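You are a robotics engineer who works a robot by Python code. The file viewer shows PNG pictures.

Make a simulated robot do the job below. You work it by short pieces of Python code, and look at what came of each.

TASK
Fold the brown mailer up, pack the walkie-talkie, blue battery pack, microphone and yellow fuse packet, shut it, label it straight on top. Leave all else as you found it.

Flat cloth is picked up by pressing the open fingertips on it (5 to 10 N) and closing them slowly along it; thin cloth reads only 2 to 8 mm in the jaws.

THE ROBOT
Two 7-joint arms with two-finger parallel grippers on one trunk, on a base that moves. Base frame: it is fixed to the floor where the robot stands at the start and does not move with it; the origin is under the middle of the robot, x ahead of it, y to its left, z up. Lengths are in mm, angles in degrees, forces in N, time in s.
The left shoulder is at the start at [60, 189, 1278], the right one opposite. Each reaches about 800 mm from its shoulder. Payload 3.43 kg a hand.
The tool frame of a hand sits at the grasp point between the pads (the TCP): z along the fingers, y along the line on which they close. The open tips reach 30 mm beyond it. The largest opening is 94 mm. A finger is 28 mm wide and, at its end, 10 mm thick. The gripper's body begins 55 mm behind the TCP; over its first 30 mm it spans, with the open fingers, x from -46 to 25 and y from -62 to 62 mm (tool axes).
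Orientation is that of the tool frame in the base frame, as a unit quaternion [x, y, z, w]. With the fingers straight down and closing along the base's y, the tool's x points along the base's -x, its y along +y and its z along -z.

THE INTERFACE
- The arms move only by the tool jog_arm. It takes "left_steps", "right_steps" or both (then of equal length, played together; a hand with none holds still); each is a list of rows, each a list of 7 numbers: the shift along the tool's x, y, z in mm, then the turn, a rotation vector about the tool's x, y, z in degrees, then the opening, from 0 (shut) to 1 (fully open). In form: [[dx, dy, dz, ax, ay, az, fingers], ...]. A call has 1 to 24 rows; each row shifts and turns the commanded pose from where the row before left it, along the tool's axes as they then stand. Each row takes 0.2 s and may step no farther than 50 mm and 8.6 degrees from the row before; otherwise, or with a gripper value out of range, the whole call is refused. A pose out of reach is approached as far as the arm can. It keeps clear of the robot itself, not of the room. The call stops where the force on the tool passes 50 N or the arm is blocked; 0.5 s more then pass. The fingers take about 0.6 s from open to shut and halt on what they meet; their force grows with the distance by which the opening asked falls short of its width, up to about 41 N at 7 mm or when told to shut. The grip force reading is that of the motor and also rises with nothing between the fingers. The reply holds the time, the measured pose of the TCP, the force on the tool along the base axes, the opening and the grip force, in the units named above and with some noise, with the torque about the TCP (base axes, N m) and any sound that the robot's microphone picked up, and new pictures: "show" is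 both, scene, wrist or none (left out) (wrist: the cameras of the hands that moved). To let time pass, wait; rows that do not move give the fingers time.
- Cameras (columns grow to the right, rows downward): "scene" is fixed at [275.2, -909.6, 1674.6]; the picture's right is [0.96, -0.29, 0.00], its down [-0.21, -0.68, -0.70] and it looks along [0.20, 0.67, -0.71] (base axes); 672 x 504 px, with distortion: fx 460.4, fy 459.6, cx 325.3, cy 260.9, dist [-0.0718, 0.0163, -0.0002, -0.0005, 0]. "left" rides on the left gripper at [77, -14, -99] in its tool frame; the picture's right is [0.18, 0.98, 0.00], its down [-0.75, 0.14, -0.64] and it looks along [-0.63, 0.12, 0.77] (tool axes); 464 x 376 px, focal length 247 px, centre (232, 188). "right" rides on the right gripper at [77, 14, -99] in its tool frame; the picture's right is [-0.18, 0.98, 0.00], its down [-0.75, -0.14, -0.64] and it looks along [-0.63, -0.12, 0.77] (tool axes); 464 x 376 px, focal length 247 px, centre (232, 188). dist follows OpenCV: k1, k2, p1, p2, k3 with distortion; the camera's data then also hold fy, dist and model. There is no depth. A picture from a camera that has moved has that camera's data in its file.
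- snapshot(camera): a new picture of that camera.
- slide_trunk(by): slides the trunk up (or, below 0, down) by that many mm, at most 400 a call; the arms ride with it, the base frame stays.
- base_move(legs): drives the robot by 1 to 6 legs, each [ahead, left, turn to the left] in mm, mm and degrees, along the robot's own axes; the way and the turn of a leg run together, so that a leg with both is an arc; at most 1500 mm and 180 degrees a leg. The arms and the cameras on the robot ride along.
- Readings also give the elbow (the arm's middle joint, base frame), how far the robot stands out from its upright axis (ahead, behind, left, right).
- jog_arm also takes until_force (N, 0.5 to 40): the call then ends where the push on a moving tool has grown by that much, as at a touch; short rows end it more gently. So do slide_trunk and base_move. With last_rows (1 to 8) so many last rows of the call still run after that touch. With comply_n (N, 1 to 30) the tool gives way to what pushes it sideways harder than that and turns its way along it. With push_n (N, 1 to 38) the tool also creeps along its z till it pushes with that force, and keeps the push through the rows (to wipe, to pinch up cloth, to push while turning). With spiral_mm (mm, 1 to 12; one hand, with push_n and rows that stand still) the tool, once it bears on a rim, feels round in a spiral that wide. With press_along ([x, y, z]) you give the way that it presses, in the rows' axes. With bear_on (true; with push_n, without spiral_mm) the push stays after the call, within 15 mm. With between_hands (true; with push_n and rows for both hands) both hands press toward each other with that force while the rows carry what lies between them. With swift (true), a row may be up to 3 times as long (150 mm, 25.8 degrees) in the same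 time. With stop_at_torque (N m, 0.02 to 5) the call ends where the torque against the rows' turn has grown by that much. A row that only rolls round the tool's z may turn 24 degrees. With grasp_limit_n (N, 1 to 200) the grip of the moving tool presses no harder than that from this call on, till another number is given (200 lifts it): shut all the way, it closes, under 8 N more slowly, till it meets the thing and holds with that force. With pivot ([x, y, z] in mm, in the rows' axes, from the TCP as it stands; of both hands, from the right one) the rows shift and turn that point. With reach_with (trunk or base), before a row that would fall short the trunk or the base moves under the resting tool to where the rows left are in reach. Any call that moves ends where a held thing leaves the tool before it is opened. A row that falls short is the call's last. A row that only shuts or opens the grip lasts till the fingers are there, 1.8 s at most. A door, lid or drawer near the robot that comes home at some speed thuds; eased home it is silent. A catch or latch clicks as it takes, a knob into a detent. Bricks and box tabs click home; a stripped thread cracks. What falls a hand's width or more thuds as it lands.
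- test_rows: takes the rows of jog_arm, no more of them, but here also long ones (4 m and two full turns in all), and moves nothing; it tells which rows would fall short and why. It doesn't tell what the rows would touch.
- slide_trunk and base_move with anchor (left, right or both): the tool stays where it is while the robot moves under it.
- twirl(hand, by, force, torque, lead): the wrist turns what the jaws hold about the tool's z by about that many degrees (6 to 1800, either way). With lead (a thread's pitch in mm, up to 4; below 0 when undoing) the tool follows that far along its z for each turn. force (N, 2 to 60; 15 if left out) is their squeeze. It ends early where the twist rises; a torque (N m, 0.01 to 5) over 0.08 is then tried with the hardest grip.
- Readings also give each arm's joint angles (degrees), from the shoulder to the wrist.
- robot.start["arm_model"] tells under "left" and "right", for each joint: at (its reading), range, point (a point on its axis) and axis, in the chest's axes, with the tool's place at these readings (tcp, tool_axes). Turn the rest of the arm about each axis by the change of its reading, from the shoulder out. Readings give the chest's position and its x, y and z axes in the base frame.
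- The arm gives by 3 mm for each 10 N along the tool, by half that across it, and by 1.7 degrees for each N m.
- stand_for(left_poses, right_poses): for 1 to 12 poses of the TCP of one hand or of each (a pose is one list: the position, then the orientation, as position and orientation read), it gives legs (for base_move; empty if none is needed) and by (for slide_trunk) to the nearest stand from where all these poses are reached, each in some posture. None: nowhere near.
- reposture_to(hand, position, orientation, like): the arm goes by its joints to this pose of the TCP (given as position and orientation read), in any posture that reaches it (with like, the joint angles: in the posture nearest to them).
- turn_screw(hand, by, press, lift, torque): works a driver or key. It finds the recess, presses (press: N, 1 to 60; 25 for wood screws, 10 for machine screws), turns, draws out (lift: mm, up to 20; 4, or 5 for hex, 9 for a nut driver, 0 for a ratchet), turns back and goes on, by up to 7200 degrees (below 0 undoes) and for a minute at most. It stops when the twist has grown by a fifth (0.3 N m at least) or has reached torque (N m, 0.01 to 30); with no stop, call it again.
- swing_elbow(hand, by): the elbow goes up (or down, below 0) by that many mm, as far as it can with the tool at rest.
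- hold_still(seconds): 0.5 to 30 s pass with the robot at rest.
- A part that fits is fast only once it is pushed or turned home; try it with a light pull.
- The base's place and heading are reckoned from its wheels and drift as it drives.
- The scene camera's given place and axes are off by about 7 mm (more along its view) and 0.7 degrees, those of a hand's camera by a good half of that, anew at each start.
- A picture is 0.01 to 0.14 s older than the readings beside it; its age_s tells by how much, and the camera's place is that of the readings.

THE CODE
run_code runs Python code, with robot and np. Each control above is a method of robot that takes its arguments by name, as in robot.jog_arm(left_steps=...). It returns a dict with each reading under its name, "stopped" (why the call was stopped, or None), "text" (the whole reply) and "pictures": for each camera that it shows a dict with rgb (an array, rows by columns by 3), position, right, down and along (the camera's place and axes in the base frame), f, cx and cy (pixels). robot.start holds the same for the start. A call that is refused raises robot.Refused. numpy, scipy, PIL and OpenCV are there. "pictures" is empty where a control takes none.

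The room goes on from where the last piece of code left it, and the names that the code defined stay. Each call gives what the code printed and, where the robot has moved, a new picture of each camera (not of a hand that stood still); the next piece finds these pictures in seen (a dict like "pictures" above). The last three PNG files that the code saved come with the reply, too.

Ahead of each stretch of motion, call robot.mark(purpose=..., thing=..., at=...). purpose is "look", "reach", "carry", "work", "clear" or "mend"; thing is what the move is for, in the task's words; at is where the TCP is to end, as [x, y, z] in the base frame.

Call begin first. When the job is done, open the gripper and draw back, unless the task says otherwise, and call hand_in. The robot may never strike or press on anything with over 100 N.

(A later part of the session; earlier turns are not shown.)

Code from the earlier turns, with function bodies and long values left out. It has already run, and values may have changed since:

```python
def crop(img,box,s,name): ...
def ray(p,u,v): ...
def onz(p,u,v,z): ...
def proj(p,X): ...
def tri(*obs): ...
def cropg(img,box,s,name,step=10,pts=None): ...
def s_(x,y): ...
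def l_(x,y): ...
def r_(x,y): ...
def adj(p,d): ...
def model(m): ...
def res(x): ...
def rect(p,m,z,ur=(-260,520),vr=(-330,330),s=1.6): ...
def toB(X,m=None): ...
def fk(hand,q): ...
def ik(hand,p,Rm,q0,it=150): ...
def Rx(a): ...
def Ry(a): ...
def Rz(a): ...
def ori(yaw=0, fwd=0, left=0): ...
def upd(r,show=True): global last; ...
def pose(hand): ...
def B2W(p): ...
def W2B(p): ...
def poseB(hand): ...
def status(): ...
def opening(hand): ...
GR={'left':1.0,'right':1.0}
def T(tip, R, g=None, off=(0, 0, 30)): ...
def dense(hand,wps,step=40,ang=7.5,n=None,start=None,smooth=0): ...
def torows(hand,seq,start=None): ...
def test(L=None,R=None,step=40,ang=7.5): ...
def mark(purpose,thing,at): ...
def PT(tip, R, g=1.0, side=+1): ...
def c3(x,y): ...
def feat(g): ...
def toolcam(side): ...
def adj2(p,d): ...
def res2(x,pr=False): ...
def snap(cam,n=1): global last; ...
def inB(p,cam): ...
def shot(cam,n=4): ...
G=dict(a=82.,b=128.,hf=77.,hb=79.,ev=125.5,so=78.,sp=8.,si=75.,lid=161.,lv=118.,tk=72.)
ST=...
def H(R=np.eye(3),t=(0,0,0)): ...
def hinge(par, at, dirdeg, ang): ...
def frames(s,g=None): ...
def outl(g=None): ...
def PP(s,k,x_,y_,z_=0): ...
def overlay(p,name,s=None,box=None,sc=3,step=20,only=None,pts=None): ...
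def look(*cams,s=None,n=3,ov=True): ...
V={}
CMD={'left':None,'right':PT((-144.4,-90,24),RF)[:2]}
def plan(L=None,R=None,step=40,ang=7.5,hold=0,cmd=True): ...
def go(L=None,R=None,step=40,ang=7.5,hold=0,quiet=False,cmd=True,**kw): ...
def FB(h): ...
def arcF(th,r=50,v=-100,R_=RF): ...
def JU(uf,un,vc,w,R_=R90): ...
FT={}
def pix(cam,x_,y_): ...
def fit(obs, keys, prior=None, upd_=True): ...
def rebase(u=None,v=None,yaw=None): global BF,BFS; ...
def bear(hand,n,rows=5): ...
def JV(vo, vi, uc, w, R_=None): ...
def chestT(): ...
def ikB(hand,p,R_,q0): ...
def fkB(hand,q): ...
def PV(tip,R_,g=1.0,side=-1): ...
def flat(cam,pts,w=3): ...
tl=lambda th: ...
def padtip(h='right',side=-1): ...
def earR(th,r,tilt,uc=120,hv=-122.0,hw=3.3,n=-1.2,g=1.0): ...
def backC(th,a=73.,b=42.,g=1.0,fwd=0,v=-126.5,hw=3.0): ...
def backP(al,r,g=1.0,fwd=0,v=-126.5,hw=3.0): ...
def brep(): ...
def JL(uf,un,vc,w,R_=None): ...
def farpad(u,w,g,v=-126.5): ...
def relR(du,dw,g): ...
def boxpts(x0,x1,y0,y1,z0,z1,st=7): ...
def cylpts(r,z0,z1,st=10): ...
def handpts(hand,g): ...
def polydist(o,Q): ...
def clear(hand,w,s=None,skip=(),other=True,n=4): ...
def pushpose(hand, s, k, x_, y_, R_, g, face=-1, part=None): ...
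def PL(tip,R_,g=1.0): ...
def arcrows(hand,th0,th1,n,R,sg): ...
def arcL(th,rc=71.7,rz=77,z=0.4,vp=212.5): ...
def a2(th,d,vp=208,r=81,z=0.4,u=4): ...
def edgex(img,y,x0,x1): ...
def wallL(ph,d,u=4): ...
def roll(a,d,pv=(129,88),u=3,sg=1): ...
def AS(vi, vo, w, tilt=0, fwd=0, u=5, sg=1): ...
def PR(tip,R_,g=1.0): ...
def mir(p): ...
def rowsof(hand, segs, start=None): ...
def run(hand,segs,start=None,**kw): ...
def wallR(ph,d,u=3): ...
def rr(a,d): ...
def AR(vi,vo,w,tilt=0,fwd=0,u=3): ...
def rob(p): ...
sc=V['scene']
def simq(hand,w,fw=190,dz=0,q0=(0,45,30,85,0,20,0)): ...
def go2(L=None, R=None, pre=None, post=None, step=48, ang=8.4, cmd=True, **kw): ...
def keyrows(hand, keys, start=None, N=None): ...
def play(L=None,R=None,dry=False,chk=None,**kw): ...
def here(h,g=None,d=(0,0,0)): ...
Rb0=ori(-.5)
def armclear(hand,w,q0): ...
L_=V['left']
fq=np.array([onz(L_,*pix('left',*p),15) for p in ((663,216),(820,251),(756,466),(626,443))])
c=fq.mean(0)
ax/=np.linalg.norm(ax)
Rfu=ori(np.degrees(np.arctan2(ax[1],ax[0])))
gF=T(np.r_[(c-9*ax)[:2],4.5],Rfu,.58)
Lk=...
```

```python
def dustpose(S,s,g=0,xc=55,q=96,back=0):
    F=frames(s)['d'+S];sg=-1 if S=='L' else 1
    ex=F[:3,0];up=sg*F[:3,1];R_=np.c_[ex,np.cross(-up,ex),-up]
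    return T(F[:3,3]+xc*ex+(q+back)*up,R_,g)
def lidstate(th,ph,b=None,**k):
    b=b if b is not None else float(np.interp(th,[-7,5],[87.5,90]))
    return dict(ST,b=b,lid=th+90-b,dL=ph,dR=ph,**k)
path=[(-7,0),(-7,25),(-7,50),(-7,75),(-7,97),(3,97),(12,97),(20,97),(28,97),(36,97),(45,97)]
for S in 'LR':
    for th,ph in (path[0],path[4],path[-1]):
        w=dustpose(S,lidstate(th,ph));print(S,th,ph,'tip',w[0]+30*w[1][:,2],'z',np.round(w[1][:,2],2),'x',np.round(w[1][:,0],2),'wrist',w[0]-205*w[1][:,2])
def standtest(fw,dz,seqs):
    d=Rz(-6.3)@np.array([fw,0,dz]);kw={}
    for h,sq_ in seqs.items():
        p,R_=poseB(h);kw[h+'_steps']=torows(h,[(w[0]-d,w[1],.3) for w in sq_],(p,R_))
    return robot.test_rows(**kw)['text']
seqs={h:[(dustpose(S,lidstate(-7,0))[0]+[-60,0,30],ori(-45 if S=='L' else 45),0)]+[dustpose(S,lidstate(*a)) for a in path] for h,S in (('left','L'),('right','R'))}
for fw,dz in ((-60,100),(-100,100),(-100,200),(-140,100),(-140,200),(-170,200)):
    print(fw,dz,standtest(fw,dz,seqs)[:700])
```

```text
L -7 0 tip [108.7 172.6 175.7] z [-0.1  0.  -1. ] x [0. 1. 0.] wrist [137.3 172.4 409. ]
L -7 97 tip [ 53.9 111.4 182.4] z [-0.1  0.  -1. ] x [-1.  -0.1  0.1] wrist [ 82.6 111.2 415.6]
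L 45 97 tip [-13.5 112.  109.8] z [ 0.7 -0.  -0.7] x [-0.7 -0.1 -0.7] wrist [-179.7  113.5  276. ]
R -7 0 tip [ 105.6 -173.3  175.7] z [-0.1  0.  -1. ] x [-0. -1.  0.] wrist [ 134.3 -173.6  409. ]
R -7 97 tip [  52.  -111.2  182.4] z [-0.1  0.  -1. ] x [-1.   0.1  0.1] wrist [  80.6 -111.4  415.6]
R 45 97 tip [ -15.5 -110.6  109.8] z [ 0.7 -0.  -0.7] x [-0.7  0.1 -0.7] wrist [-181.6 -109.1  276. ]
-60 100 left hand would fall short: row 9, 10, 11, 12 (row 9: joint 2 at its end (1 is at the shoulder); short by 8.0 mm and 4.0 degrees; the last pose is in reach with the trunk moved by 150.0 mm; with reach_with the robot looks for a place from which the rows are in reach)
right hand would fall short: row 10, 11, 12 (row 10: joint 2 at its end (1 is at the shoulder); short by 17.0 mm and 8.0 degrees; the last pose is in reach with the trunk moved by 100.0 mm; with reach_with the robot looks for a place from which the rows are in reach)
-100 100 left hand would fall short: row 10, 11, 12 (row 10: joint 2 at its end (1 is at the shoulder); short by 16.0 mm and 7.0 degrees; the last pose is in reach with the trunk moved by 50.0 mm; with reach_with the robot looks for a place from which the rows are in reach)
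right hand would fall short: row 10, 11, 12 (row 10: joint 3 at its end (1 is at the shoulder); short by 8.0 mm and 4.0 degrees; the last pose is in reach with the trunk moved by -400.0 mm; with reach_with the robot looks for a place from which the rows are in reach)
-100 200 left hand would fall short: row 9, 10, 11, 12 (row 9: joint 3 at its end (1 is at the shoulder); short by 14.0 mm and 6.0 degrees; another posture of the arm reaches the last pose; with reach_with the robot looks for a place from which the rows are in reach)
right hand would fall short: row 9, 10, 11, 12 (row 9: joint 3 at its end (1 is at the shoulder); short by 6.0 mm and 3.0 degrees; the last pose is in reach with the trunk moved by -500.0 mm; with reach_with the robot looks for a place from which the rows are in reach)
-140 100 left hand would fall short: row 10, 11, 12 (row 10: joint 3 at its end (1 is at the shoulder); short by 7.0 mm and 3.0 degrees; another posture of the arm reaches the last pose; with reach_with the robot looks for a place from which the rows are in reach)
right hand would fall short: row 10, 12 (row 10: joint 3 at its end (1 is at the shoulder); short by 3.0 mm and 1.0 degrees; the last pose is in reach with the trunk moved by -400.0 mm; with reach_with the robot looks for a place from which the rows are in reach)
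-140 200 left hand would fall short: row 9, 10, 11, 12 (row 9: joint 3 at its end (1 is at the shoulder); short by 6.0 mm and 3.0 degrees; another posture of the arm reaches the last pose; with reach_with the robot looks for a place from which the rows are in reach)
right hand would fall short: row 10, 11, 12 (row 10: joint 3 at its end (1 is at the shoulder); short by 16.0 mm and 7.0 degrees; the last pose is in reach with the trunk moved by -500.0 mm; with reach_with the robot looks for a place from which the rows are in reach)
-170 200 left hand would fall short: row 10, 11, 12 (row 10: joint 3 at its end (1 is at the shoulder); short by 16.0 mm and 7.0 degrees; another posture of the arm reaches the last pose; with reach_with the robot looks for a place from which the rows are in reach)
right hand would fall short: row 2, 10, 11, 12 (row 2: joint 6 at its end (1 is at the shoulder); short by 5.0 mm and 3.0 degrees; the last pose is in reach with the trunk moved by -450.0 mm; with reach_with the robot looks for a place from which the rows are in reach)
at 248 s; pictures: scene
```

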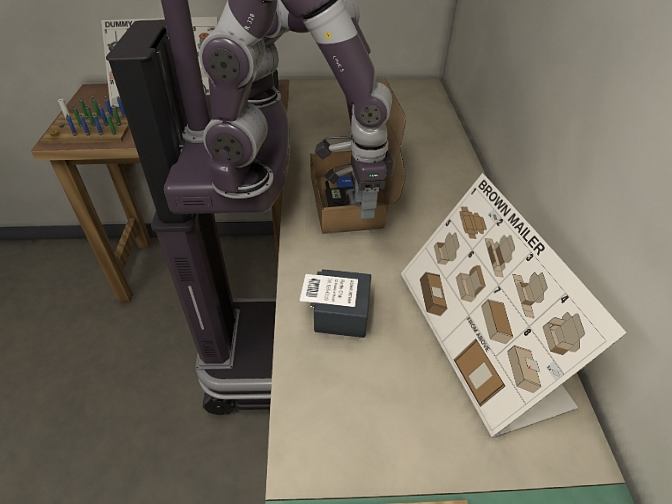

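```python
import re
def short(txt):
    out=[]
    for l in txt.split('\n'):
        m=re.match(r'(\w+) hand would fall short: row ([\d, ]+) \((.*?);(.*?);',l+';')
        out.append(f"{m[1]}: {m[2]} [{m[3][:45]};{m[4]}]" if m else l[:120])
    return ' | '.join(out)
def mkseq(thend=45,yaw=0,ph=97,q=96):
    ths=np.r_[0,7,np.linspace(12,thend,17)]
    path=[(-7,0),(-7,33),(-7,66),(-7,ph)]+[(t,ph) for t in ths]
    out={}
    for h,S in (('left','L'),('right','R')):
        out[h]=[(dustpose(S,lidstate(-7,0))[0]+[-60,0,30],ori(-45 if S=='L' else 45),0)]+[dustpose(S,dict(lidstate(*a),yaw=ST['yaw']+(yaw*min(1,i/5))),q=q) for i,a in enumerate(path)]
    return out
sq0=mkseq()
for fw in (-100,-140,-170,-210):
    for dz in (0,100,200): print(fw,dz,short(standtest(fw,dz,sq0)))
```

```text
-100 0 left: 20, 21, 22, 23, 24 [row 20: joint 2, 7 at its end (1 is at the sh; short by 4.0 mm and 2.0 degrees] | right: 2, 3, 22, 23, 24 [row 2: joint 6 at its end (1 is at the should; short by 15.0 mm and 11.0 degrees]
-100 100 left: 18, 19, 20, 21, 22, 23, 24 [row 18: joint 2, 3, 7 at its end (1 is at the; short by 6.0 mm and 2.0 degrees] | right: 19, 20, 21, 22, 23, 24 [row 19: joint 3, 7 at its end (1 is at the sh; short by 6.0 mm and 2.0 degrees]
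-100 200 right: 12, 15, 16, 17, 18, 19, 20, 21, 22, 23, 24 [row 12: joint 3 at its end (1 is at the shoul; short by 4.0 mm and 2.0 degrees]
-140 0 left: 2, 3, 23, 24 [row 2: joint 6 at its end (1 is at the should; short by 10.0 mm and 6.0 degrees] | right: 2, 3, 4, 5, 23, 24 [row 2: joint 3, 6 at its end (1 is at the sho; short by 40.0 mm and 27.0 degrees]
-140 100 left: 20, 21, 22, 23, 24 [row 20: joint 3, 7 at its end (1 is at the sh; short by 7.0 mm and 3.0 degrees] | right: 20, 21, 22, 23, 24 [row 20: joint 3, 7 at its end (1 is at the sh; short by 4.0 mm and 2.0 degrees]
-140 200 left: 12, 16, 17, 18, 19, 20, 21, 22, 23, 24 [row 12: joint 3 at its end (1 is at the shoul; short by 4.0 mm and 2.0 degrees] | right: 17, 18, 19, 20, 21, 22, 23, 24 [row 17: joint 3, 7 at its end (1 is at the sh; short by 5.0 mm and 2.0 degrees]
-170 0 left: 2, 3, 4, 5 [row 2: joint 6 at its end (1 is at the should; short by 34.0 mm and 23.0 degrees] | right: 2, 3, 4, 5 [row 2: joint 6 at its end (1 is at the should; short by 62.0 mm and 42.0 degrees]
-170 100 left: 21, 22, 23, 24 [row 21: joint 3, 7 at its end (1 is at the sh; short by 7.0 mm and 2.0 degrees] | right: 2, 3, 17, 21, 22, 23, 24 [row 2: joint 6 at its end (1 is at the should; short by 18.0 mm and 12.0 degrees]
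-170 200 left: 18, 19, 20, 21, 22, 23, 24 [row 18: joint 3, 7 at its end (1 is at the sh; short by 7.0 mm and 2.0 degrees] | right: 2, 15, 19, 20, 21, 22, 23, 24 [row 2: joint 6 at its end (1 is at the should; short by 5.0 mm and 3.0 degrees]
-210 0 left: 2, 3, 4, 5 [row 2: joint 6 at its end (1 is at the should; short by 60.0 mm and 41.0 degrees] | right: 1, 2, 3, 4, 5 [row 1: joint 6 at its end (1 is at the should; short by 33.0 mm and 5.0 degrees]
-210 100 left: 2, 3, 23, 24 [row 2: joint 3, 6 at its end (1 is at the sho; short by 18.0 mm and 12.0 degrees] | right: 2, 3, 4, 5, 23, 24 [row 2: joint 6 at its end (1 is at the should; short by 46.0 mm and 31.0 degrees]
-210 200 left: 2, 20, 21, 22, 23, 24 [row 2: joint 6 at its end (1 is at the should; short by 6.0 mm and 3.0 degrees] | right: 2, 3, 4, 17, 21, 22, 23, 24 [row 2: joint 6 at its end (1 is at the should; short by 31.0 mm and 21.0 degrees]
at 248 s; pictures: scene
```

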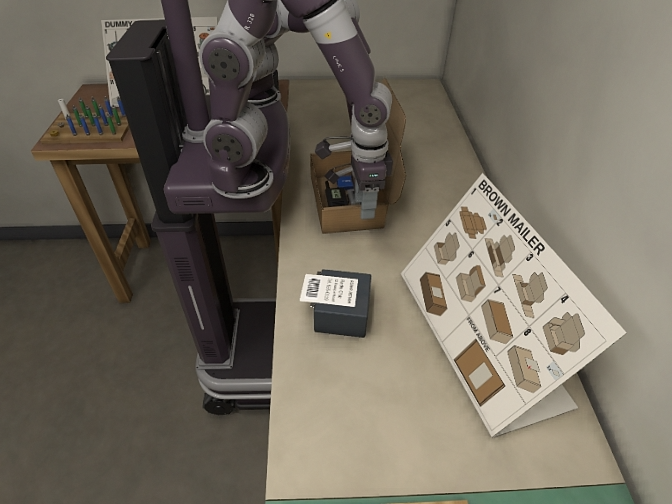

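```python
c,A=chestT();print('shoulders',W2B(c+A@[58,188,0]),W2B(c+A@[58,-188,0]))
def standtest(fw,dz,seqs,lf=0):
    d=Rz(-6.3)@np.array([fw,lf,dz]);kw={}
    for h,sq_ in seqs.items():
        p,R_=poseB(h);kw[h+'_steps']=torows(h,[(w[0]-d,w[1],.3) for w in sq_],(p,R_))
    return robot.test_rows(**kw)['text']
def short(txt):
    out=[]
    for l in txt.split('\n'):
        m=re.match(r'(\w+) hand would fall short: row ([\d, ]+) \(row \d+: (.*?);(.*?);',l+';')
        out.append(f"{m[1][0]}: {m[2].replace(' ','')} [{m[3].replace('(1 is at the shoulder)','')[:40]}{m[4][9:]}]" if m else l[:120])
    return ' | '.join(out)
for fw in (-120,-160):
  for lf in (-70,-90,-110):
    for dz in (60,130,200): print(fw,lf,dz,short(standtest(fw,dz,sq0,lf)))
```

```text
shoulders [-209.   185.6  342.8] [-251.5 -188.   342.7]
-120 -70 60 l: 14,15,16,17,18,19,20,21,22,23,24 [joint 2 at its end  4.0 mm and 2.0 degrees] | r: 2 [joint 3, 6 at its end  7.0 mm and 4.0 degrees]
-120 -70 130 r: 22,23,24 [joint 3, 7 at its end  7.0 mm and 2.0 degrees]
-120 -70 200 r: 20,21,22,23,24 [joint 3, 7 at its end  6.0 mm and 2.0 degrees]
-120 -90 60 r: 2,3 [joint 6 at its end  12.0 mm and 7.0 degrees]
-120 -90 130 r: 23,24 [joint 3, 7 at its end  6.0 mm and 2.0 degrees]
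-120 -90 200 r: 21,22,23,24 [joint 3, 7 at its end  5.0 mm and 2.0 degrees]
-120 -110 60 l: 14,18,19,20,21,22,23,24 [joint 2 at its end  3.0 mm and 2.0 degrees] | r: 2,3 [joint 6 at its end  15.0 mm and 10.0 degrees]
-120 -110 130 r: 24 [joint 3, 7 at its end  4.0 mm and 1.0 degrees]
-120 -110 200 r: 23,24 [joint 3, 7 at its end  5.0 mm and 2.0 degrees]
-160 -70 60 l: 2,16,17,18,19,20,21,22,23,24 [joint 6 at its end  5.0 mm and 3.0 degrees] | r: 2,3,4,5 [joint 6 at its end  33.0 mm and 22.0 degrees]
-160 -70 130 r: 2,3,24 [joint 6 at its end  14.0 mm and 10.0 degrees]
-160 -70 200 r: 2,22,23,24 [joint 6 at its end  6.0 mm and 4.0 degrees]
-160 -90 60 l: 2 [joint 6 at its end  8.0 mm and 5.0 degrees] | r: 2,3,4,5 [joint 3, 6 at its end  35.0 mm and 23.0 degrees]
-160 -90 130 r: 2,3 [joint 6 at its end  17.0 mm and 12.0 degrees]
-160 -90 200 r: 2,3,24 [joint 6 at its end  10.0 mm and 6.0 degrees]
-160 -110 60 l: 2,16,19,20,21,22,23,24 [joint 6 at its end  11.0 mm and 7.0 degrees] | r: 2,3,4,5 [joint 6 at its end  40.0 mm and 27.0 degrees]
-160 -110 130 r: 2,3 [joint 6 at its end  21.0 mm and 14.0 degrees]
-160 -110 200 r: 2,3 [joint 6 at its end  14.0 mm and 8.0 degrees]
at 248 s; pictures: scene
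```

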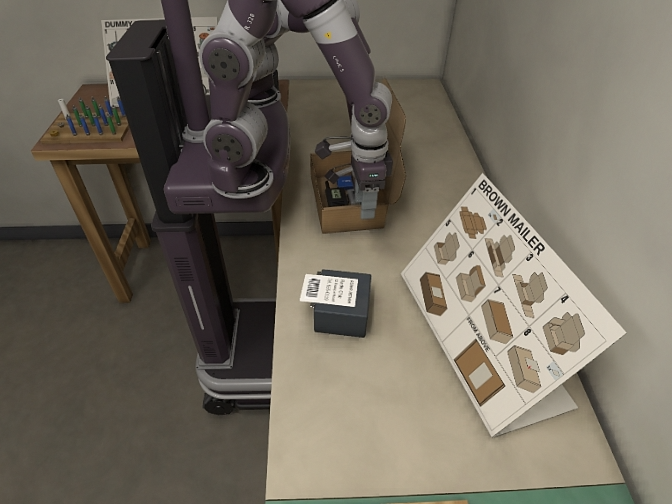

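```python
print(ST); print(G); print(CMD)
look('left','right','scene')
```

```text
{'u': 10, 'v': 0.5, 'w': 0, 'yaw': -0.5, 'f': 90, 'b': 87.5, 'eFR': 90, 'eFL': 88, 'eBR': 88, 'eBL': 92, 'sR': 89.5, 'sL': 89, 'pR': 84, 'pL': 84, 'iR': 97, 'iL': 98, 'lid': -4.5, 'dR': 0.0, 'dL': 0.0, 'tk': 0.0}
{'a': 82.0, 'b': 128.0, 'hf': 77.0, 'hb': 79.0, 'ev': 125.5, 'so': 78.0, 'sp': 8.0, 'si': 75.0, 'lid': 161.0, 'lv': 118.0, 'tk': 72.0}
{'left': (array([ 41. , -74.5,  37.3]), array([[-1.,  0.,  0.],
       [ 0.,  1.,  0.],
       [ 0.,  0., -1.]])), 'right': (array([   0., -270.,  220.]), array([[-1.,  0.,  0.],
       [ 0.,  1.,  0.],
       [ 0.,  0., -1.]]))}
at 248 s; pictures: a.png, b.png, c.png
```

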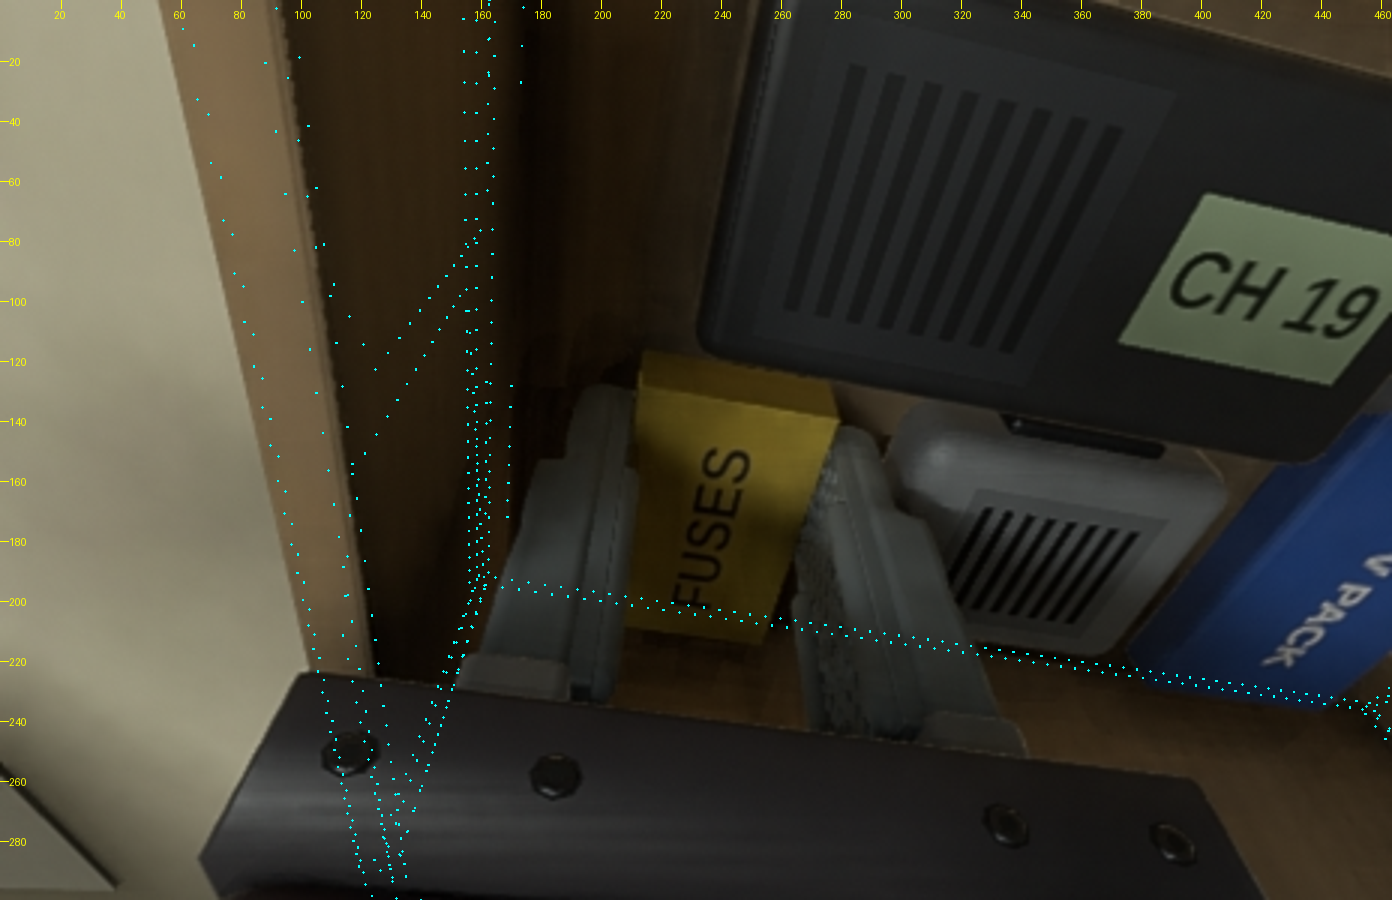

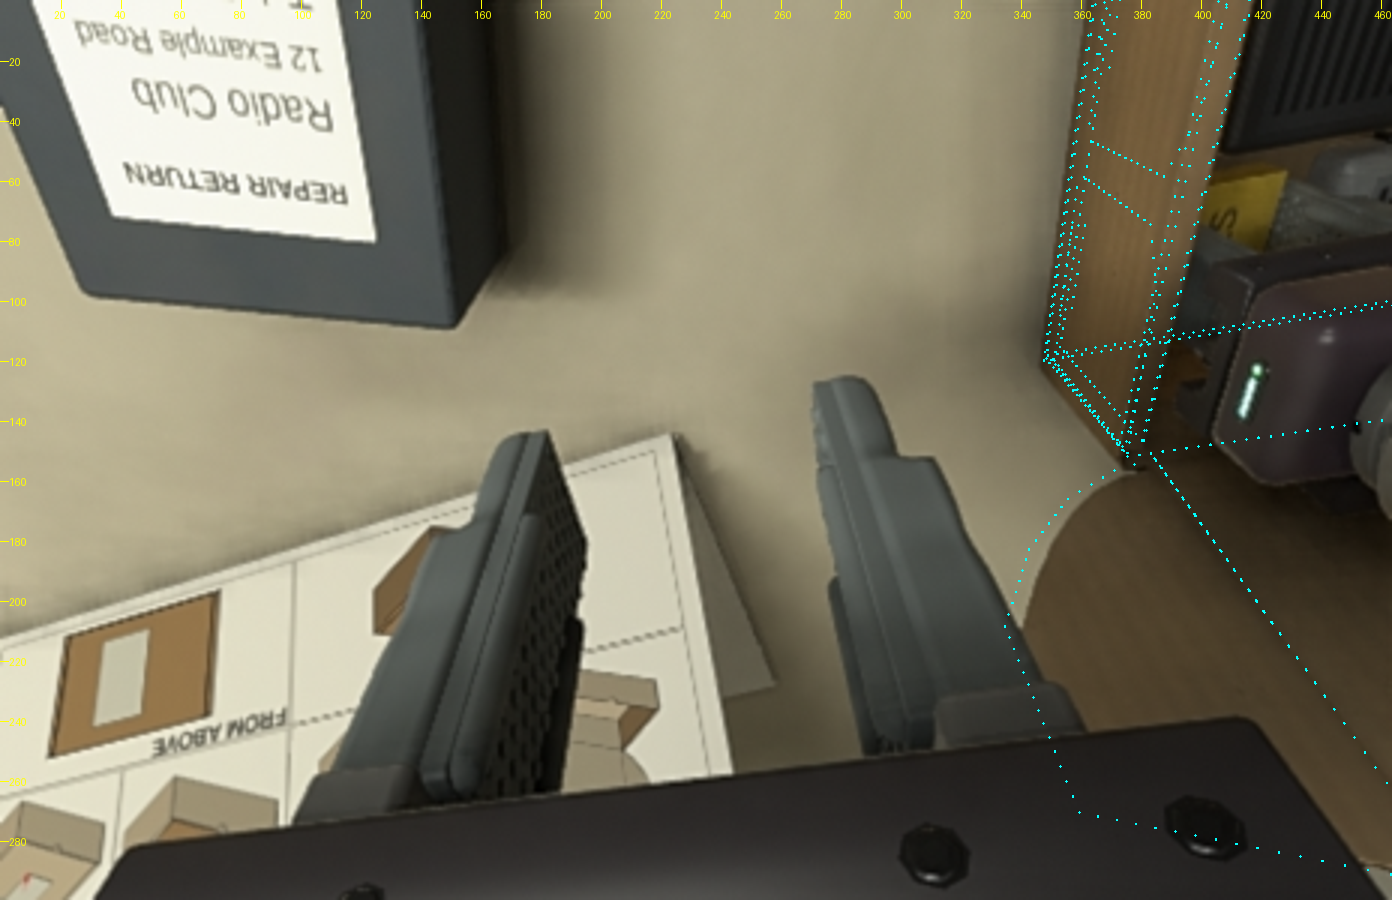

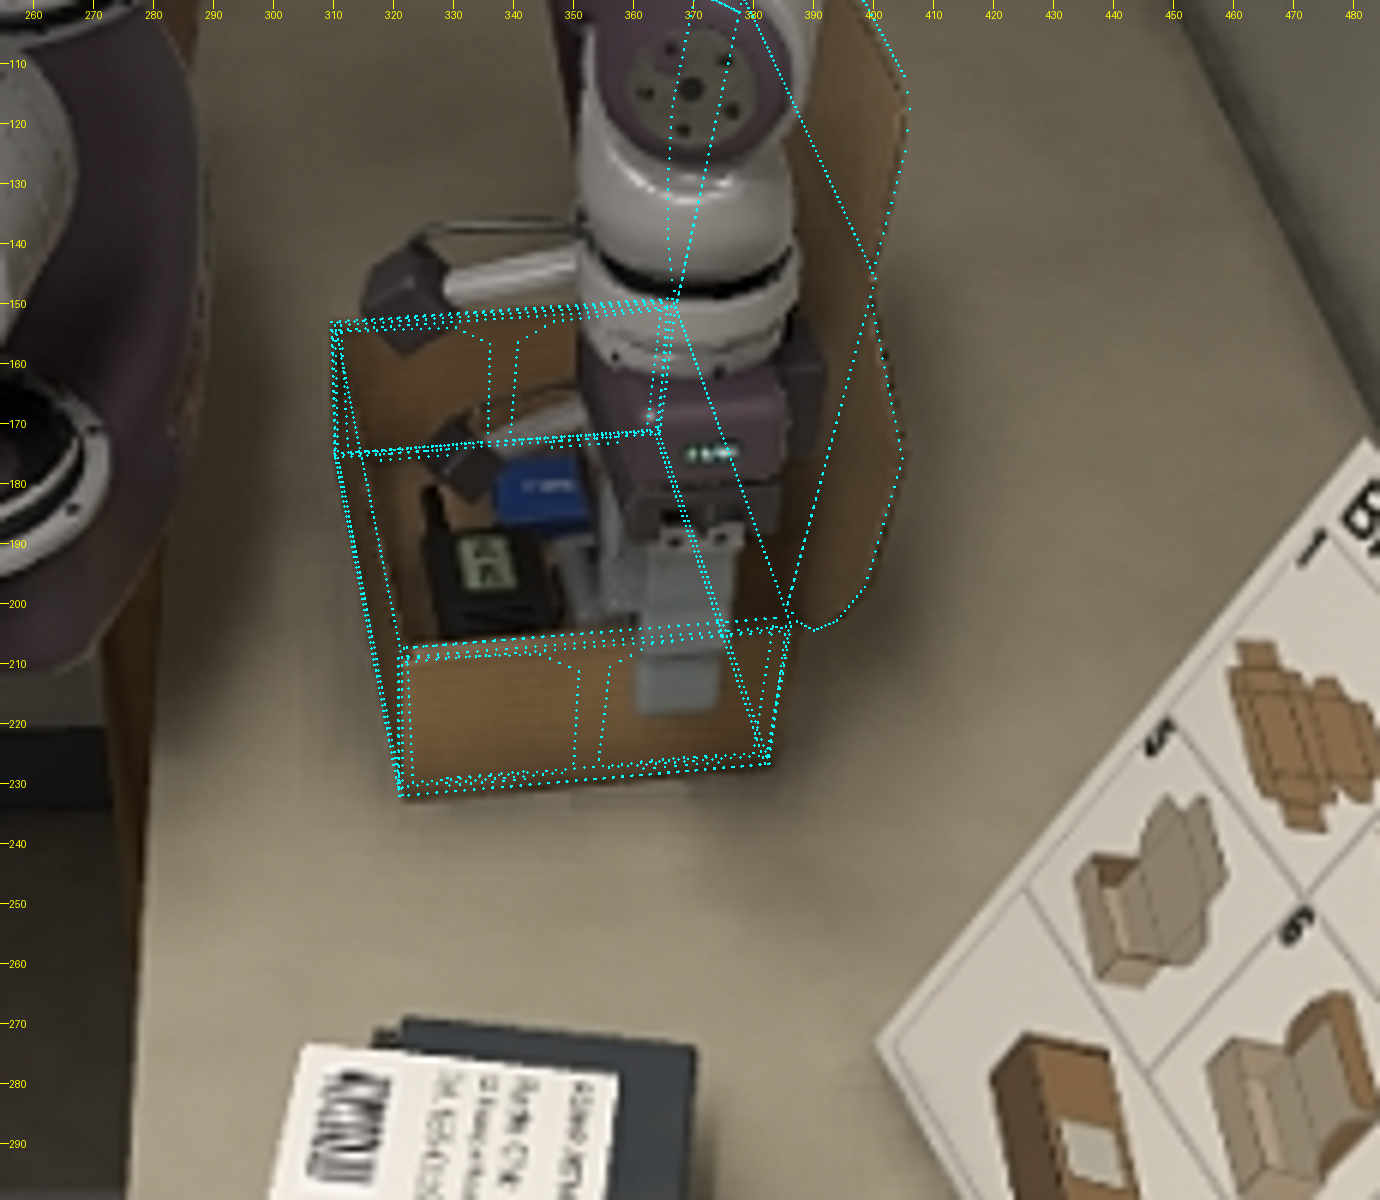

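```python
status()
```

```text
t 248.1 stopped None
left tcp [ 42.3 -75.6  40.3] tip [ 42.3 -75.6  10.3] z [-0.0, -0.0, -1.0] y [0.01, 1.0, -0.0] F [ 1.3  3.  10.8] w 37.3 gf 10.4 q [-40, 36, 33, 95, 0, 16, 46]
right tcp [  -2.1 -270.2  222.2] tip [  -2.  -270.2  192.2] z [0.0, 0.0, -1.0] y [-0.01, 1.0, 0.0] F [0.1 1.1 0.6] w 46.3 gf 0.0 q [12, 6, 11, 133, 0, 30, -19]
  > left joints allow a turn about the tool's z of: [210.0, -120.0]
  > stops so far: 2, the hardest at 62 N
at 248 s; pictures: none, as the robot has not moved
```

```python
print(FT.keys())
cropg(V['scene']['rgb'],(0,0,672,504),2,'a.png',50)
```

```text
dict_keys(['sLf0', 'sLf1', 'gFL', 'sLb0', 'sLb1', 'gBL', 'sRf0', 'sRf1', 'gFR', 'sRb0', 'sRb1', 'gBR'])
at 248 s; pictures: a.png
```

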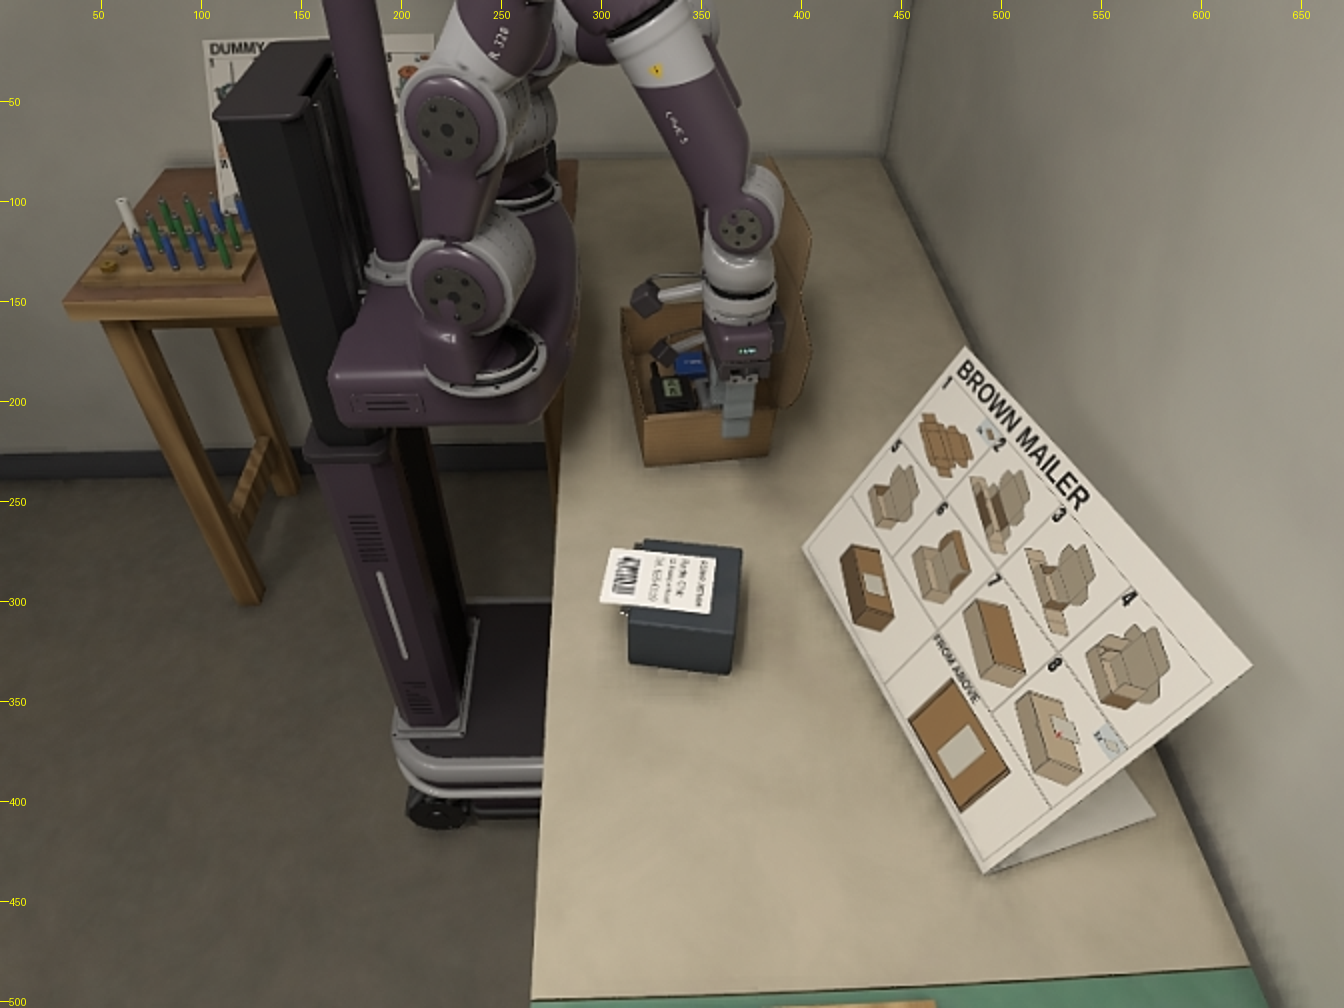

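```python
am=robot.start['arm_model']
print([j['range'] for j in am['left']['joints']] if 'joints' in am['left'] else am['left'])
sqa=mkseq(45)
for st_ in [(-125,-100,100),(-130,-100,115),(-140,-100,115),(-140,-110,130),(-130,-110,110),(-140,-120,120),(-130,-130,120),(-150,-110,100)]:
    print(st_, short(standtest(st_[0],st_[2],sqa,st_[1])))
def tuckpose(s,g=0,xc=42,ov=20,back=0):
    F=frames(s)['tk'];ex,ey,ez=F[:3,0],F[:3,1],F[:3,2]
    return T(F[:3,3]+xc*ex+(114-ov+back)*ey,np.c_[-ex,-ez,-ey],g)
for th,tk in [(45,0),(50,50),(60,100),(64,103),(68,103),(69,102),(70,101)]:
    s=lidstate(th,90,tk=tk)
    print(th,tk,'edge',PP(s,'tk',72,0),'crease',PP(s,'tk',0,0),clear('left',tuckpose(s,.07),s,skip=('tk',),other=None))
```

```text
{'at': [10.65, 25.87, 17.27, 101.83, 0.01, 34.99, -10.66], 'range': [[-129.0, 129.0], [-18.0, 155.0], [-26.0, 95.0], [2.0, 147.0], [-164.0, 164.0], [-115.0, 55.0], [-172.0, 172.0]], 'point': [[58.2, 188.3, -99.4], [58.1, 188.3, 0.6], [126.0, 201.0, 143.5], [257.4, 225.7, 235.8], [334.2, 240.2, 185.0], [438.1, 259.8, 34.5], [438.3, 259.8, -35.5]], 'axis': [[-0.0015, -0.0004, 1.0], [-0.1848, 0.9828, 0.0001], [-0.1848, 0.9828, 0.0001], [-0.1848, 0.9828, 0.0001], [-0.5651, -0.1064, 0.8181], [-0.1849, 0.9827, 0.0001], [-0.0019, -0.0004, 1.0]], 'slides': [False, False, False, False, False, False, False], 'tcp': [438.5, 259.9, -170.5], 'tool_axes': [[-1.0, 0.0, -0.0019], [0.0, 1.0, 0.0004], [0.0019, 0.0004, -1.0]]}
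(-125, -100, 100) every row is in reach
(-130, -100, 115) r: 2 [joint 6 at its end  4.0 mm and 2.0 degrees]
(-140, -100, 115) r: 2,3 [joint 6 at its end  10.0 mm and 6.0 degrees]
(-140, -110, 130) l: 16,17,18,19,20,21,22,23,24 [joint 3, 5 at its end  5.0 mm and 2.0 degrees] | r: 2,3 [joint 6 at its end  9.0 mm and 6.0 degrees]
(-130, -110, 110) l: 14,17,18,19,20,21,22,23,24 [joint 3 at its end  4.0 mm and 2.0 degrees] | r: 2 [joint 6 at its end  7.0 mm and 4.0 degrees]
(-140, -120, 120) l: 14,18,19,20,21,22,23,24 [joint 3 at its end  4.0 mm and 2.0 degrees] | r: 2,3 [joint 6 at its end  13.0 mm and 8.0 degrees]
(-130, -130, 120) l: 20,21,22,23,24 [joint 3, 5 at its end  6.0 mm and 2.0 degrees] | r: 2 [joint 6 at its end  8.0 mm and 6.0 degrees]
(-150, -110, 100) l: 15,18,19,20,21,22,23,24 [joint 3 at its end  4.0 mm and 2.0 degrees] | r: 2,3 [joint 6 at its end  21.0 mm and 14.0 degrees]
45 0 edge [-72.8   1.2 245.3] crease [-21.8   0.8 194.3] [(28.1, 'f+', 'lid'), (28.1, 'f-', 'lid'), (36.2, 'f+', 'dL'), (36.2, 'f-', 'dL')]
50 50 edge [-102.2    1.5  171.5] crease [-31.3   0.9 184. ] [(22.7, 'f-', 'dL'), (27.0, 'f-', 'lid'), (27.2, 'f+', 'lid'), (33.3, 'f+', 'dL')]
60 100 edge [-72.1   1.2  93.3] crease [-47.4   1.  161. ] [(0.5, 'f-', 'dL'), (15.3, 'f+', 'dL'), (20.6, 'f-', 'pL'), (22.0, 'f-', 'iL')]
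64 103 edge [-68.9   1.2  80.9] crease [-52.7   1.  151.1] [(0.5, 'f-', 'dL'), (10.8, 'f-', 'pL'), (12.2, 'f-', 'iL'), (13.1, 'f-', 'sL')]
68 103 edge [-68.5   1.2  69.7] crease [-57.3   1.1 140.8] [(0.5, 'f-', 'dL'), (1.1, 'f-', 'pL'), (2.4, 'f-', 'iL'), (3.3, 'f-', 'sL')]
69 102 edge [-69.6   1.2  67.1] crease [-58.3   1.1 138.2] [(0.0, 'f-', 'iL'), (0.0, 'f-', 'pL'), (0.5, 'f-', 'dL'), (0.7, 'f-', 'sL')]
70 101 edge [-70.6   1.2  64.5] crease [-59.3   1.1 135.6] [(0.0, 'f-', 'iL'), (0.0, 'f-', 'pL'), (0.0, 'f-', 'sL'), (0.5, 'f-', 'dL')]
at 248 s; pictures: scene
```

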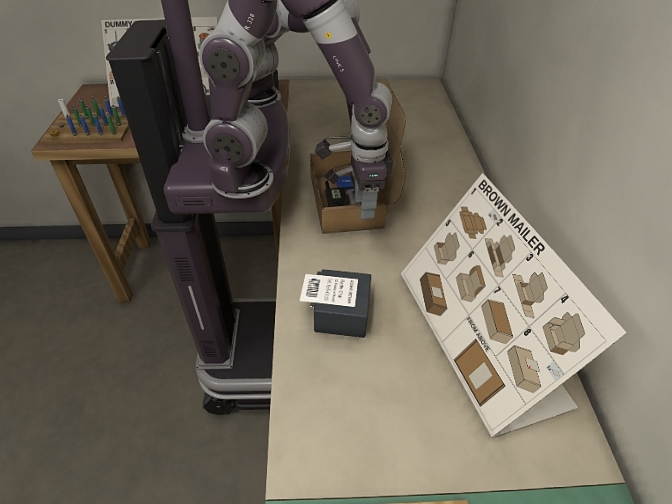

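```python
mark('clear','yellow fuse packet',(35,120,175))
p0=here('left',.46)
L=[(2,p0),(3,T((41,-74.5,35),ori(0),.46)),(4,T((41,-74.5,75),ori(0),.46)),(5,T((40,-68,112),ori(-2),.46)),(7,T((37,-5,140),ori(-17),.4)),(10,T((35,120,145),ori(-40),.35))]
sq=play(L=L,dry=True)
for i,w in enumerate(sq['left']): print(i+1,np.round(w[0]+30*w[1][:,2],1),round(w[2],2))
```

```text
left 10 rows; longest 45.7 mm 7.7 deg
left {'base': (4.3, 1, 'f+'), 'iR': (5.9, 2, 'f-'), 'bench': (7.3, 1, 'f+'), 'pR': (8.1, 3, 'f-'), 'lid': (10.7, 3, 'body'), 'dL': (20.5, 10, 'body')}
every row is in reach
1 [ 41.  -74.5   7.3] 0.23
2 [ 41.  -74.5   7.3] 0.46
3 [ 41.  -74.5  35. ] 0.46
4 [ 41.  -74.5  75. ] 0.46
5 [ 40. -68. 112.] 0.46
6 [ 38.4 -42.9 130.6] 0.43
7 [ 37.  -5. 140.] 0.4
8 [ 36.1  32.6 142.7] 0.38
9 [ 35.4  74.3 144.4] 0.37
10 [ 35. 120. 145.] 0.35
at 248 s; pictures: scene
```

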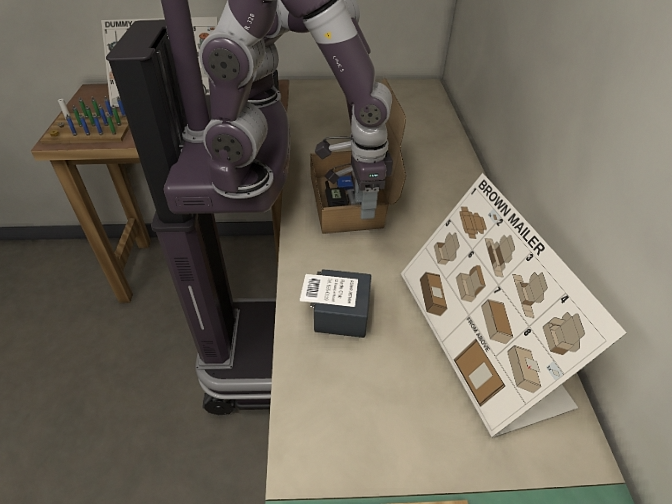

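```python
GR['left']=.46
L=[(1,T((41.5,-75,9.5),ori(0),.46)),(2,T((42,-75.5,11),ori(0),.46)),(3,T((42,-75.5,32),ori(0),.46)),(4,T((41,-75,72),ori(0),.46)),(5,T((39,-68,110),ori(-2),.46)),(7,T((32,-5,140),ori(-17),.4)),(10,T((25,120,145),ori(-40),.35))]
mark('clear','yellow fuse packet',(25,120,175))
r=play(L=L)
look('left','scene')
```

```text
left 10 rows, miss [-1.2 -2.2 -2.4] [0.1 0.2 0. ]
t 251.2 stopped None
left tcp [ 23.8 117.8 172.6] tip [ 23.7 117.8 142.6] z [-0.0, 0.0, -1.0] y [0.64, 0.77, -0.0] F [ 0.  -0.2 -0.4] w 32.9 gf 0.0 q [-10, 0, 32, 127, 0, 21, -24]
right tcp [  -1.7 -270.2  222.3] tip [  -1.6 -270.1  192.3] z [0.0, 0.0, -1.0] y [-0.01, 1.0, 0.0] F [-0.  -0.6  0. ] w 46.3 gf 0.0 q [12, 5, 11, 133, 0, 30, -19]
  > left joints allow a turn about the tool's z of: [140.0, -190.0]
  > stops so far: 2, the hardest at 62 N
at 251 s; pictures: scene, left, a.png, b.png
```

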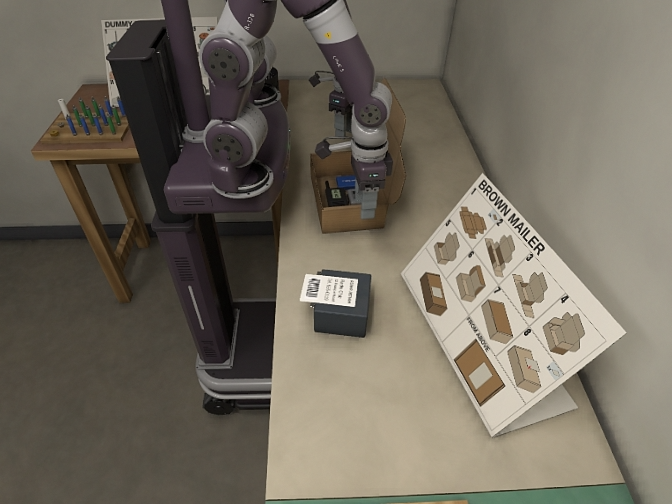

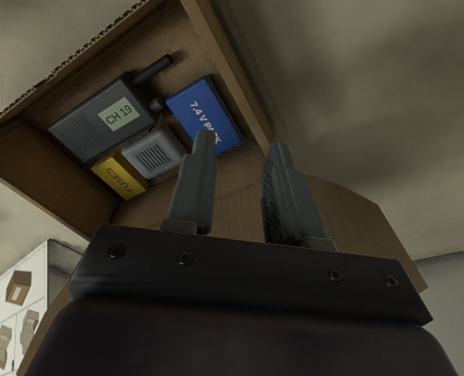

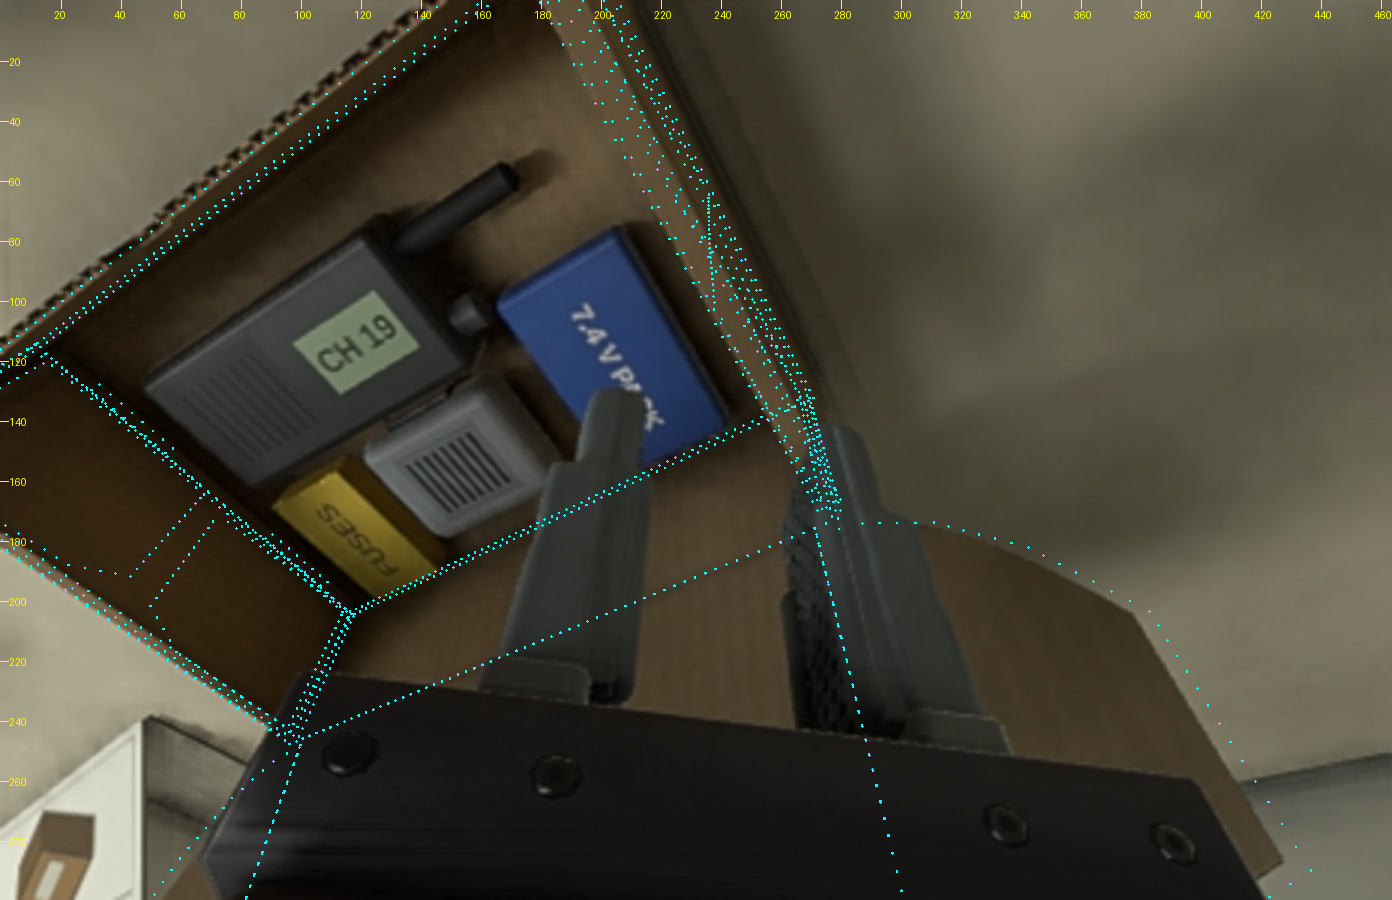

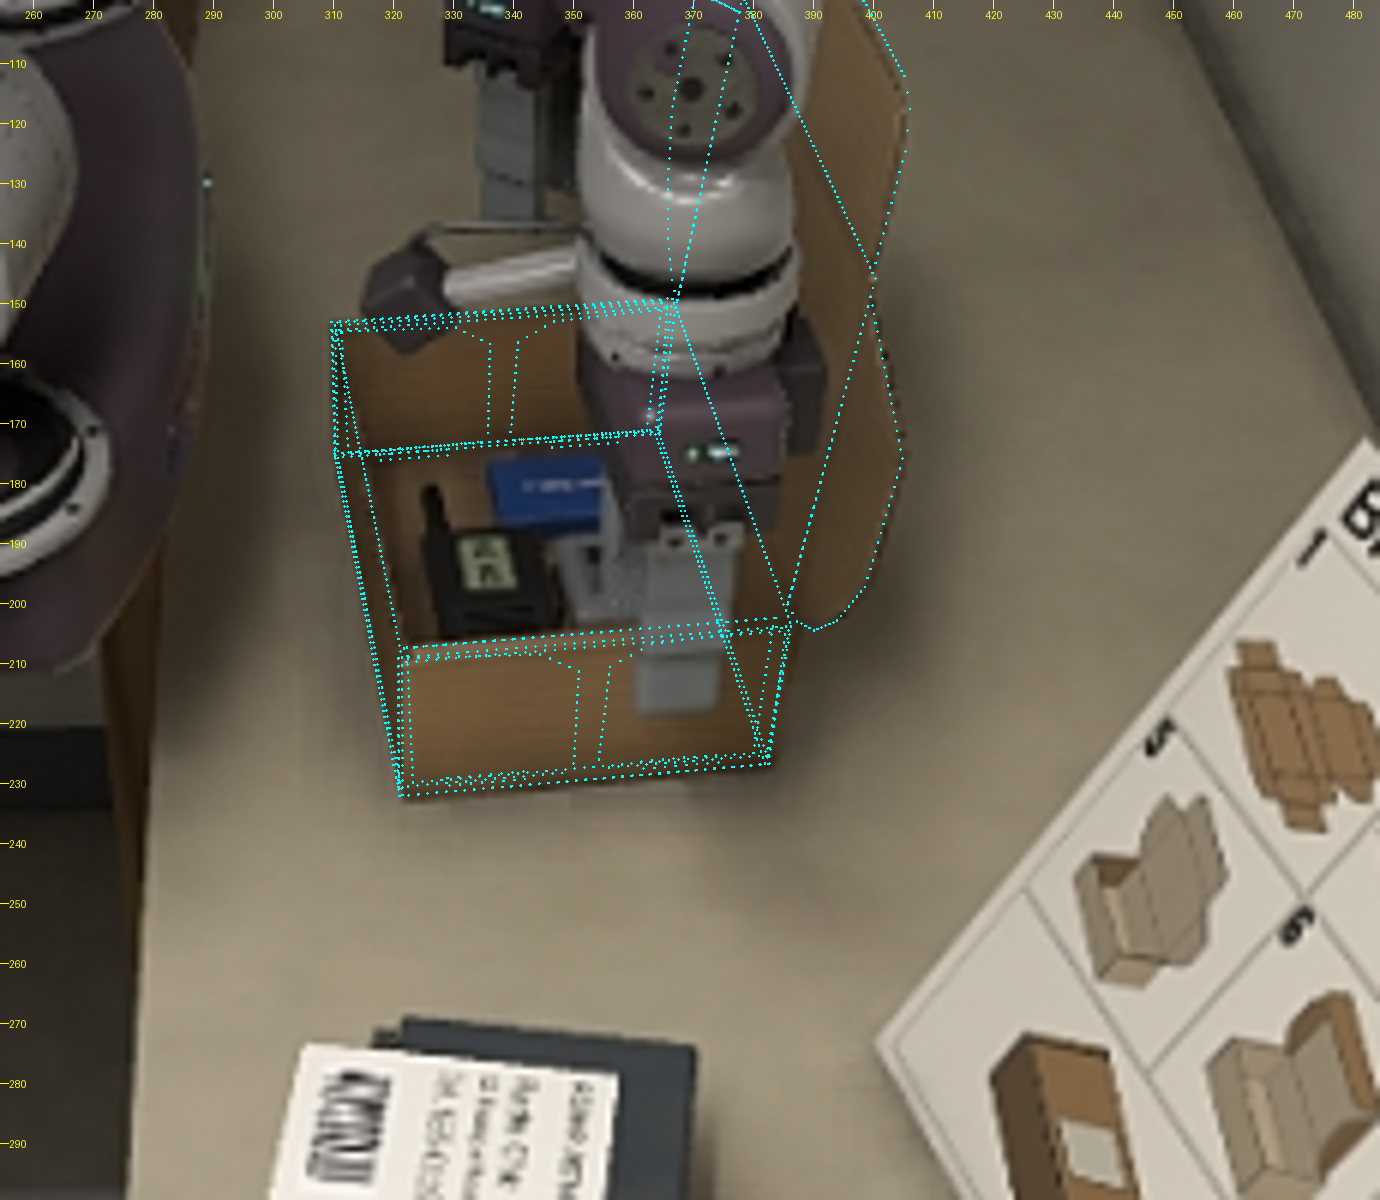

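```python
Lp1=V['left'];Rp1=V['right']
def mkseq2(thend=45,ph=97,q=96,th0=-7):
    ths=np.r_[0,7,np.linspace(12,thend,12)]
    path=[(th0,0),(th0,33),(th0,66),(th0,ph)]+[(t,ph) for t in ths]
    out={}
    for h,S in (('left','L'),('right','R')):
        out[h]=[(dustpose(S,lidstate(-7,0))[0]+[-60,0,30],ori(-45 if S=='L' else 45),0)]+[dustpose(S,lidstate(*a),q=q) for i,a in enumerate(path)]
    s=lidstate(thend,ph)
    w=dustpose('L',s,back=50)
    out['left']+=[w,tuckpose(s,back=40),tuckpose(s),tuckpose(lidstate(55,90,tk=60)),tuckpose(lidstate(67,90,tk=103))]
    out['right']+=[out['right'][-1]]*5
    return out
sqb=mkseq2()
for st_ in [(-125,-100,100),(-120,-95,95),(-120,-90,90),(-115,-100,100),(-130,-90,100),(-125,-100,80),(-110,-110,90)]:
    try: print(st_, short(standtest(st_[0],st_[2],sqb,st_[1])))
    except Exception as e: print(st_,e)
```

```text
(-125, -100, 100) l: 12,14,15,16,17,18,19,20,21,22,23,24 [joint 2, 3 at its end  3.0 mm and 1.0 degrees]
(-120, -95, 95) l: 20,21,22,23,24 [the arm would meet the robot's body 22.0 mm and 0.0 degrees]
(-120, -90, 90) l: 20,21,22,23,24 [the arm would meet the robot's body 22.0 mm and 0.0 degrees] | r: 19 [joint 3, 7 at its end  4.0 mm and 1.0 degrees]
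(-115, -100, 100) l: 20,21,22,23,24 [the arm would meet the robot's body 30.0 mm and 0.0 degrees] | r: 19 [joint 3, 7 at its end  4.0 mm and 1.0 degrees]
(-130, -90, 100) l: 20,21,22,23,24 [the arm would meet the robot's body 8.0 mm and 0.0 degrees] | r: 2,19 [joint 6 at its end  4.0 mm and 3.0 degrees]
(-125, -100, 80) l: 12,14,15,16,17,18,19,20,21,22,23,24 [joint 2 at its end  3.0 mm and 1.0 degrees] | r: 2 [joint 6 at its end  8.0 mm and 6.0 degrees]
(-110, -110, 90) l: 12,15,16,17,18,19,20,21,22,23,24 [joint 2 at its end  7.0 mm and 3.0 degrees]
at 251 s; pictures: scene
```

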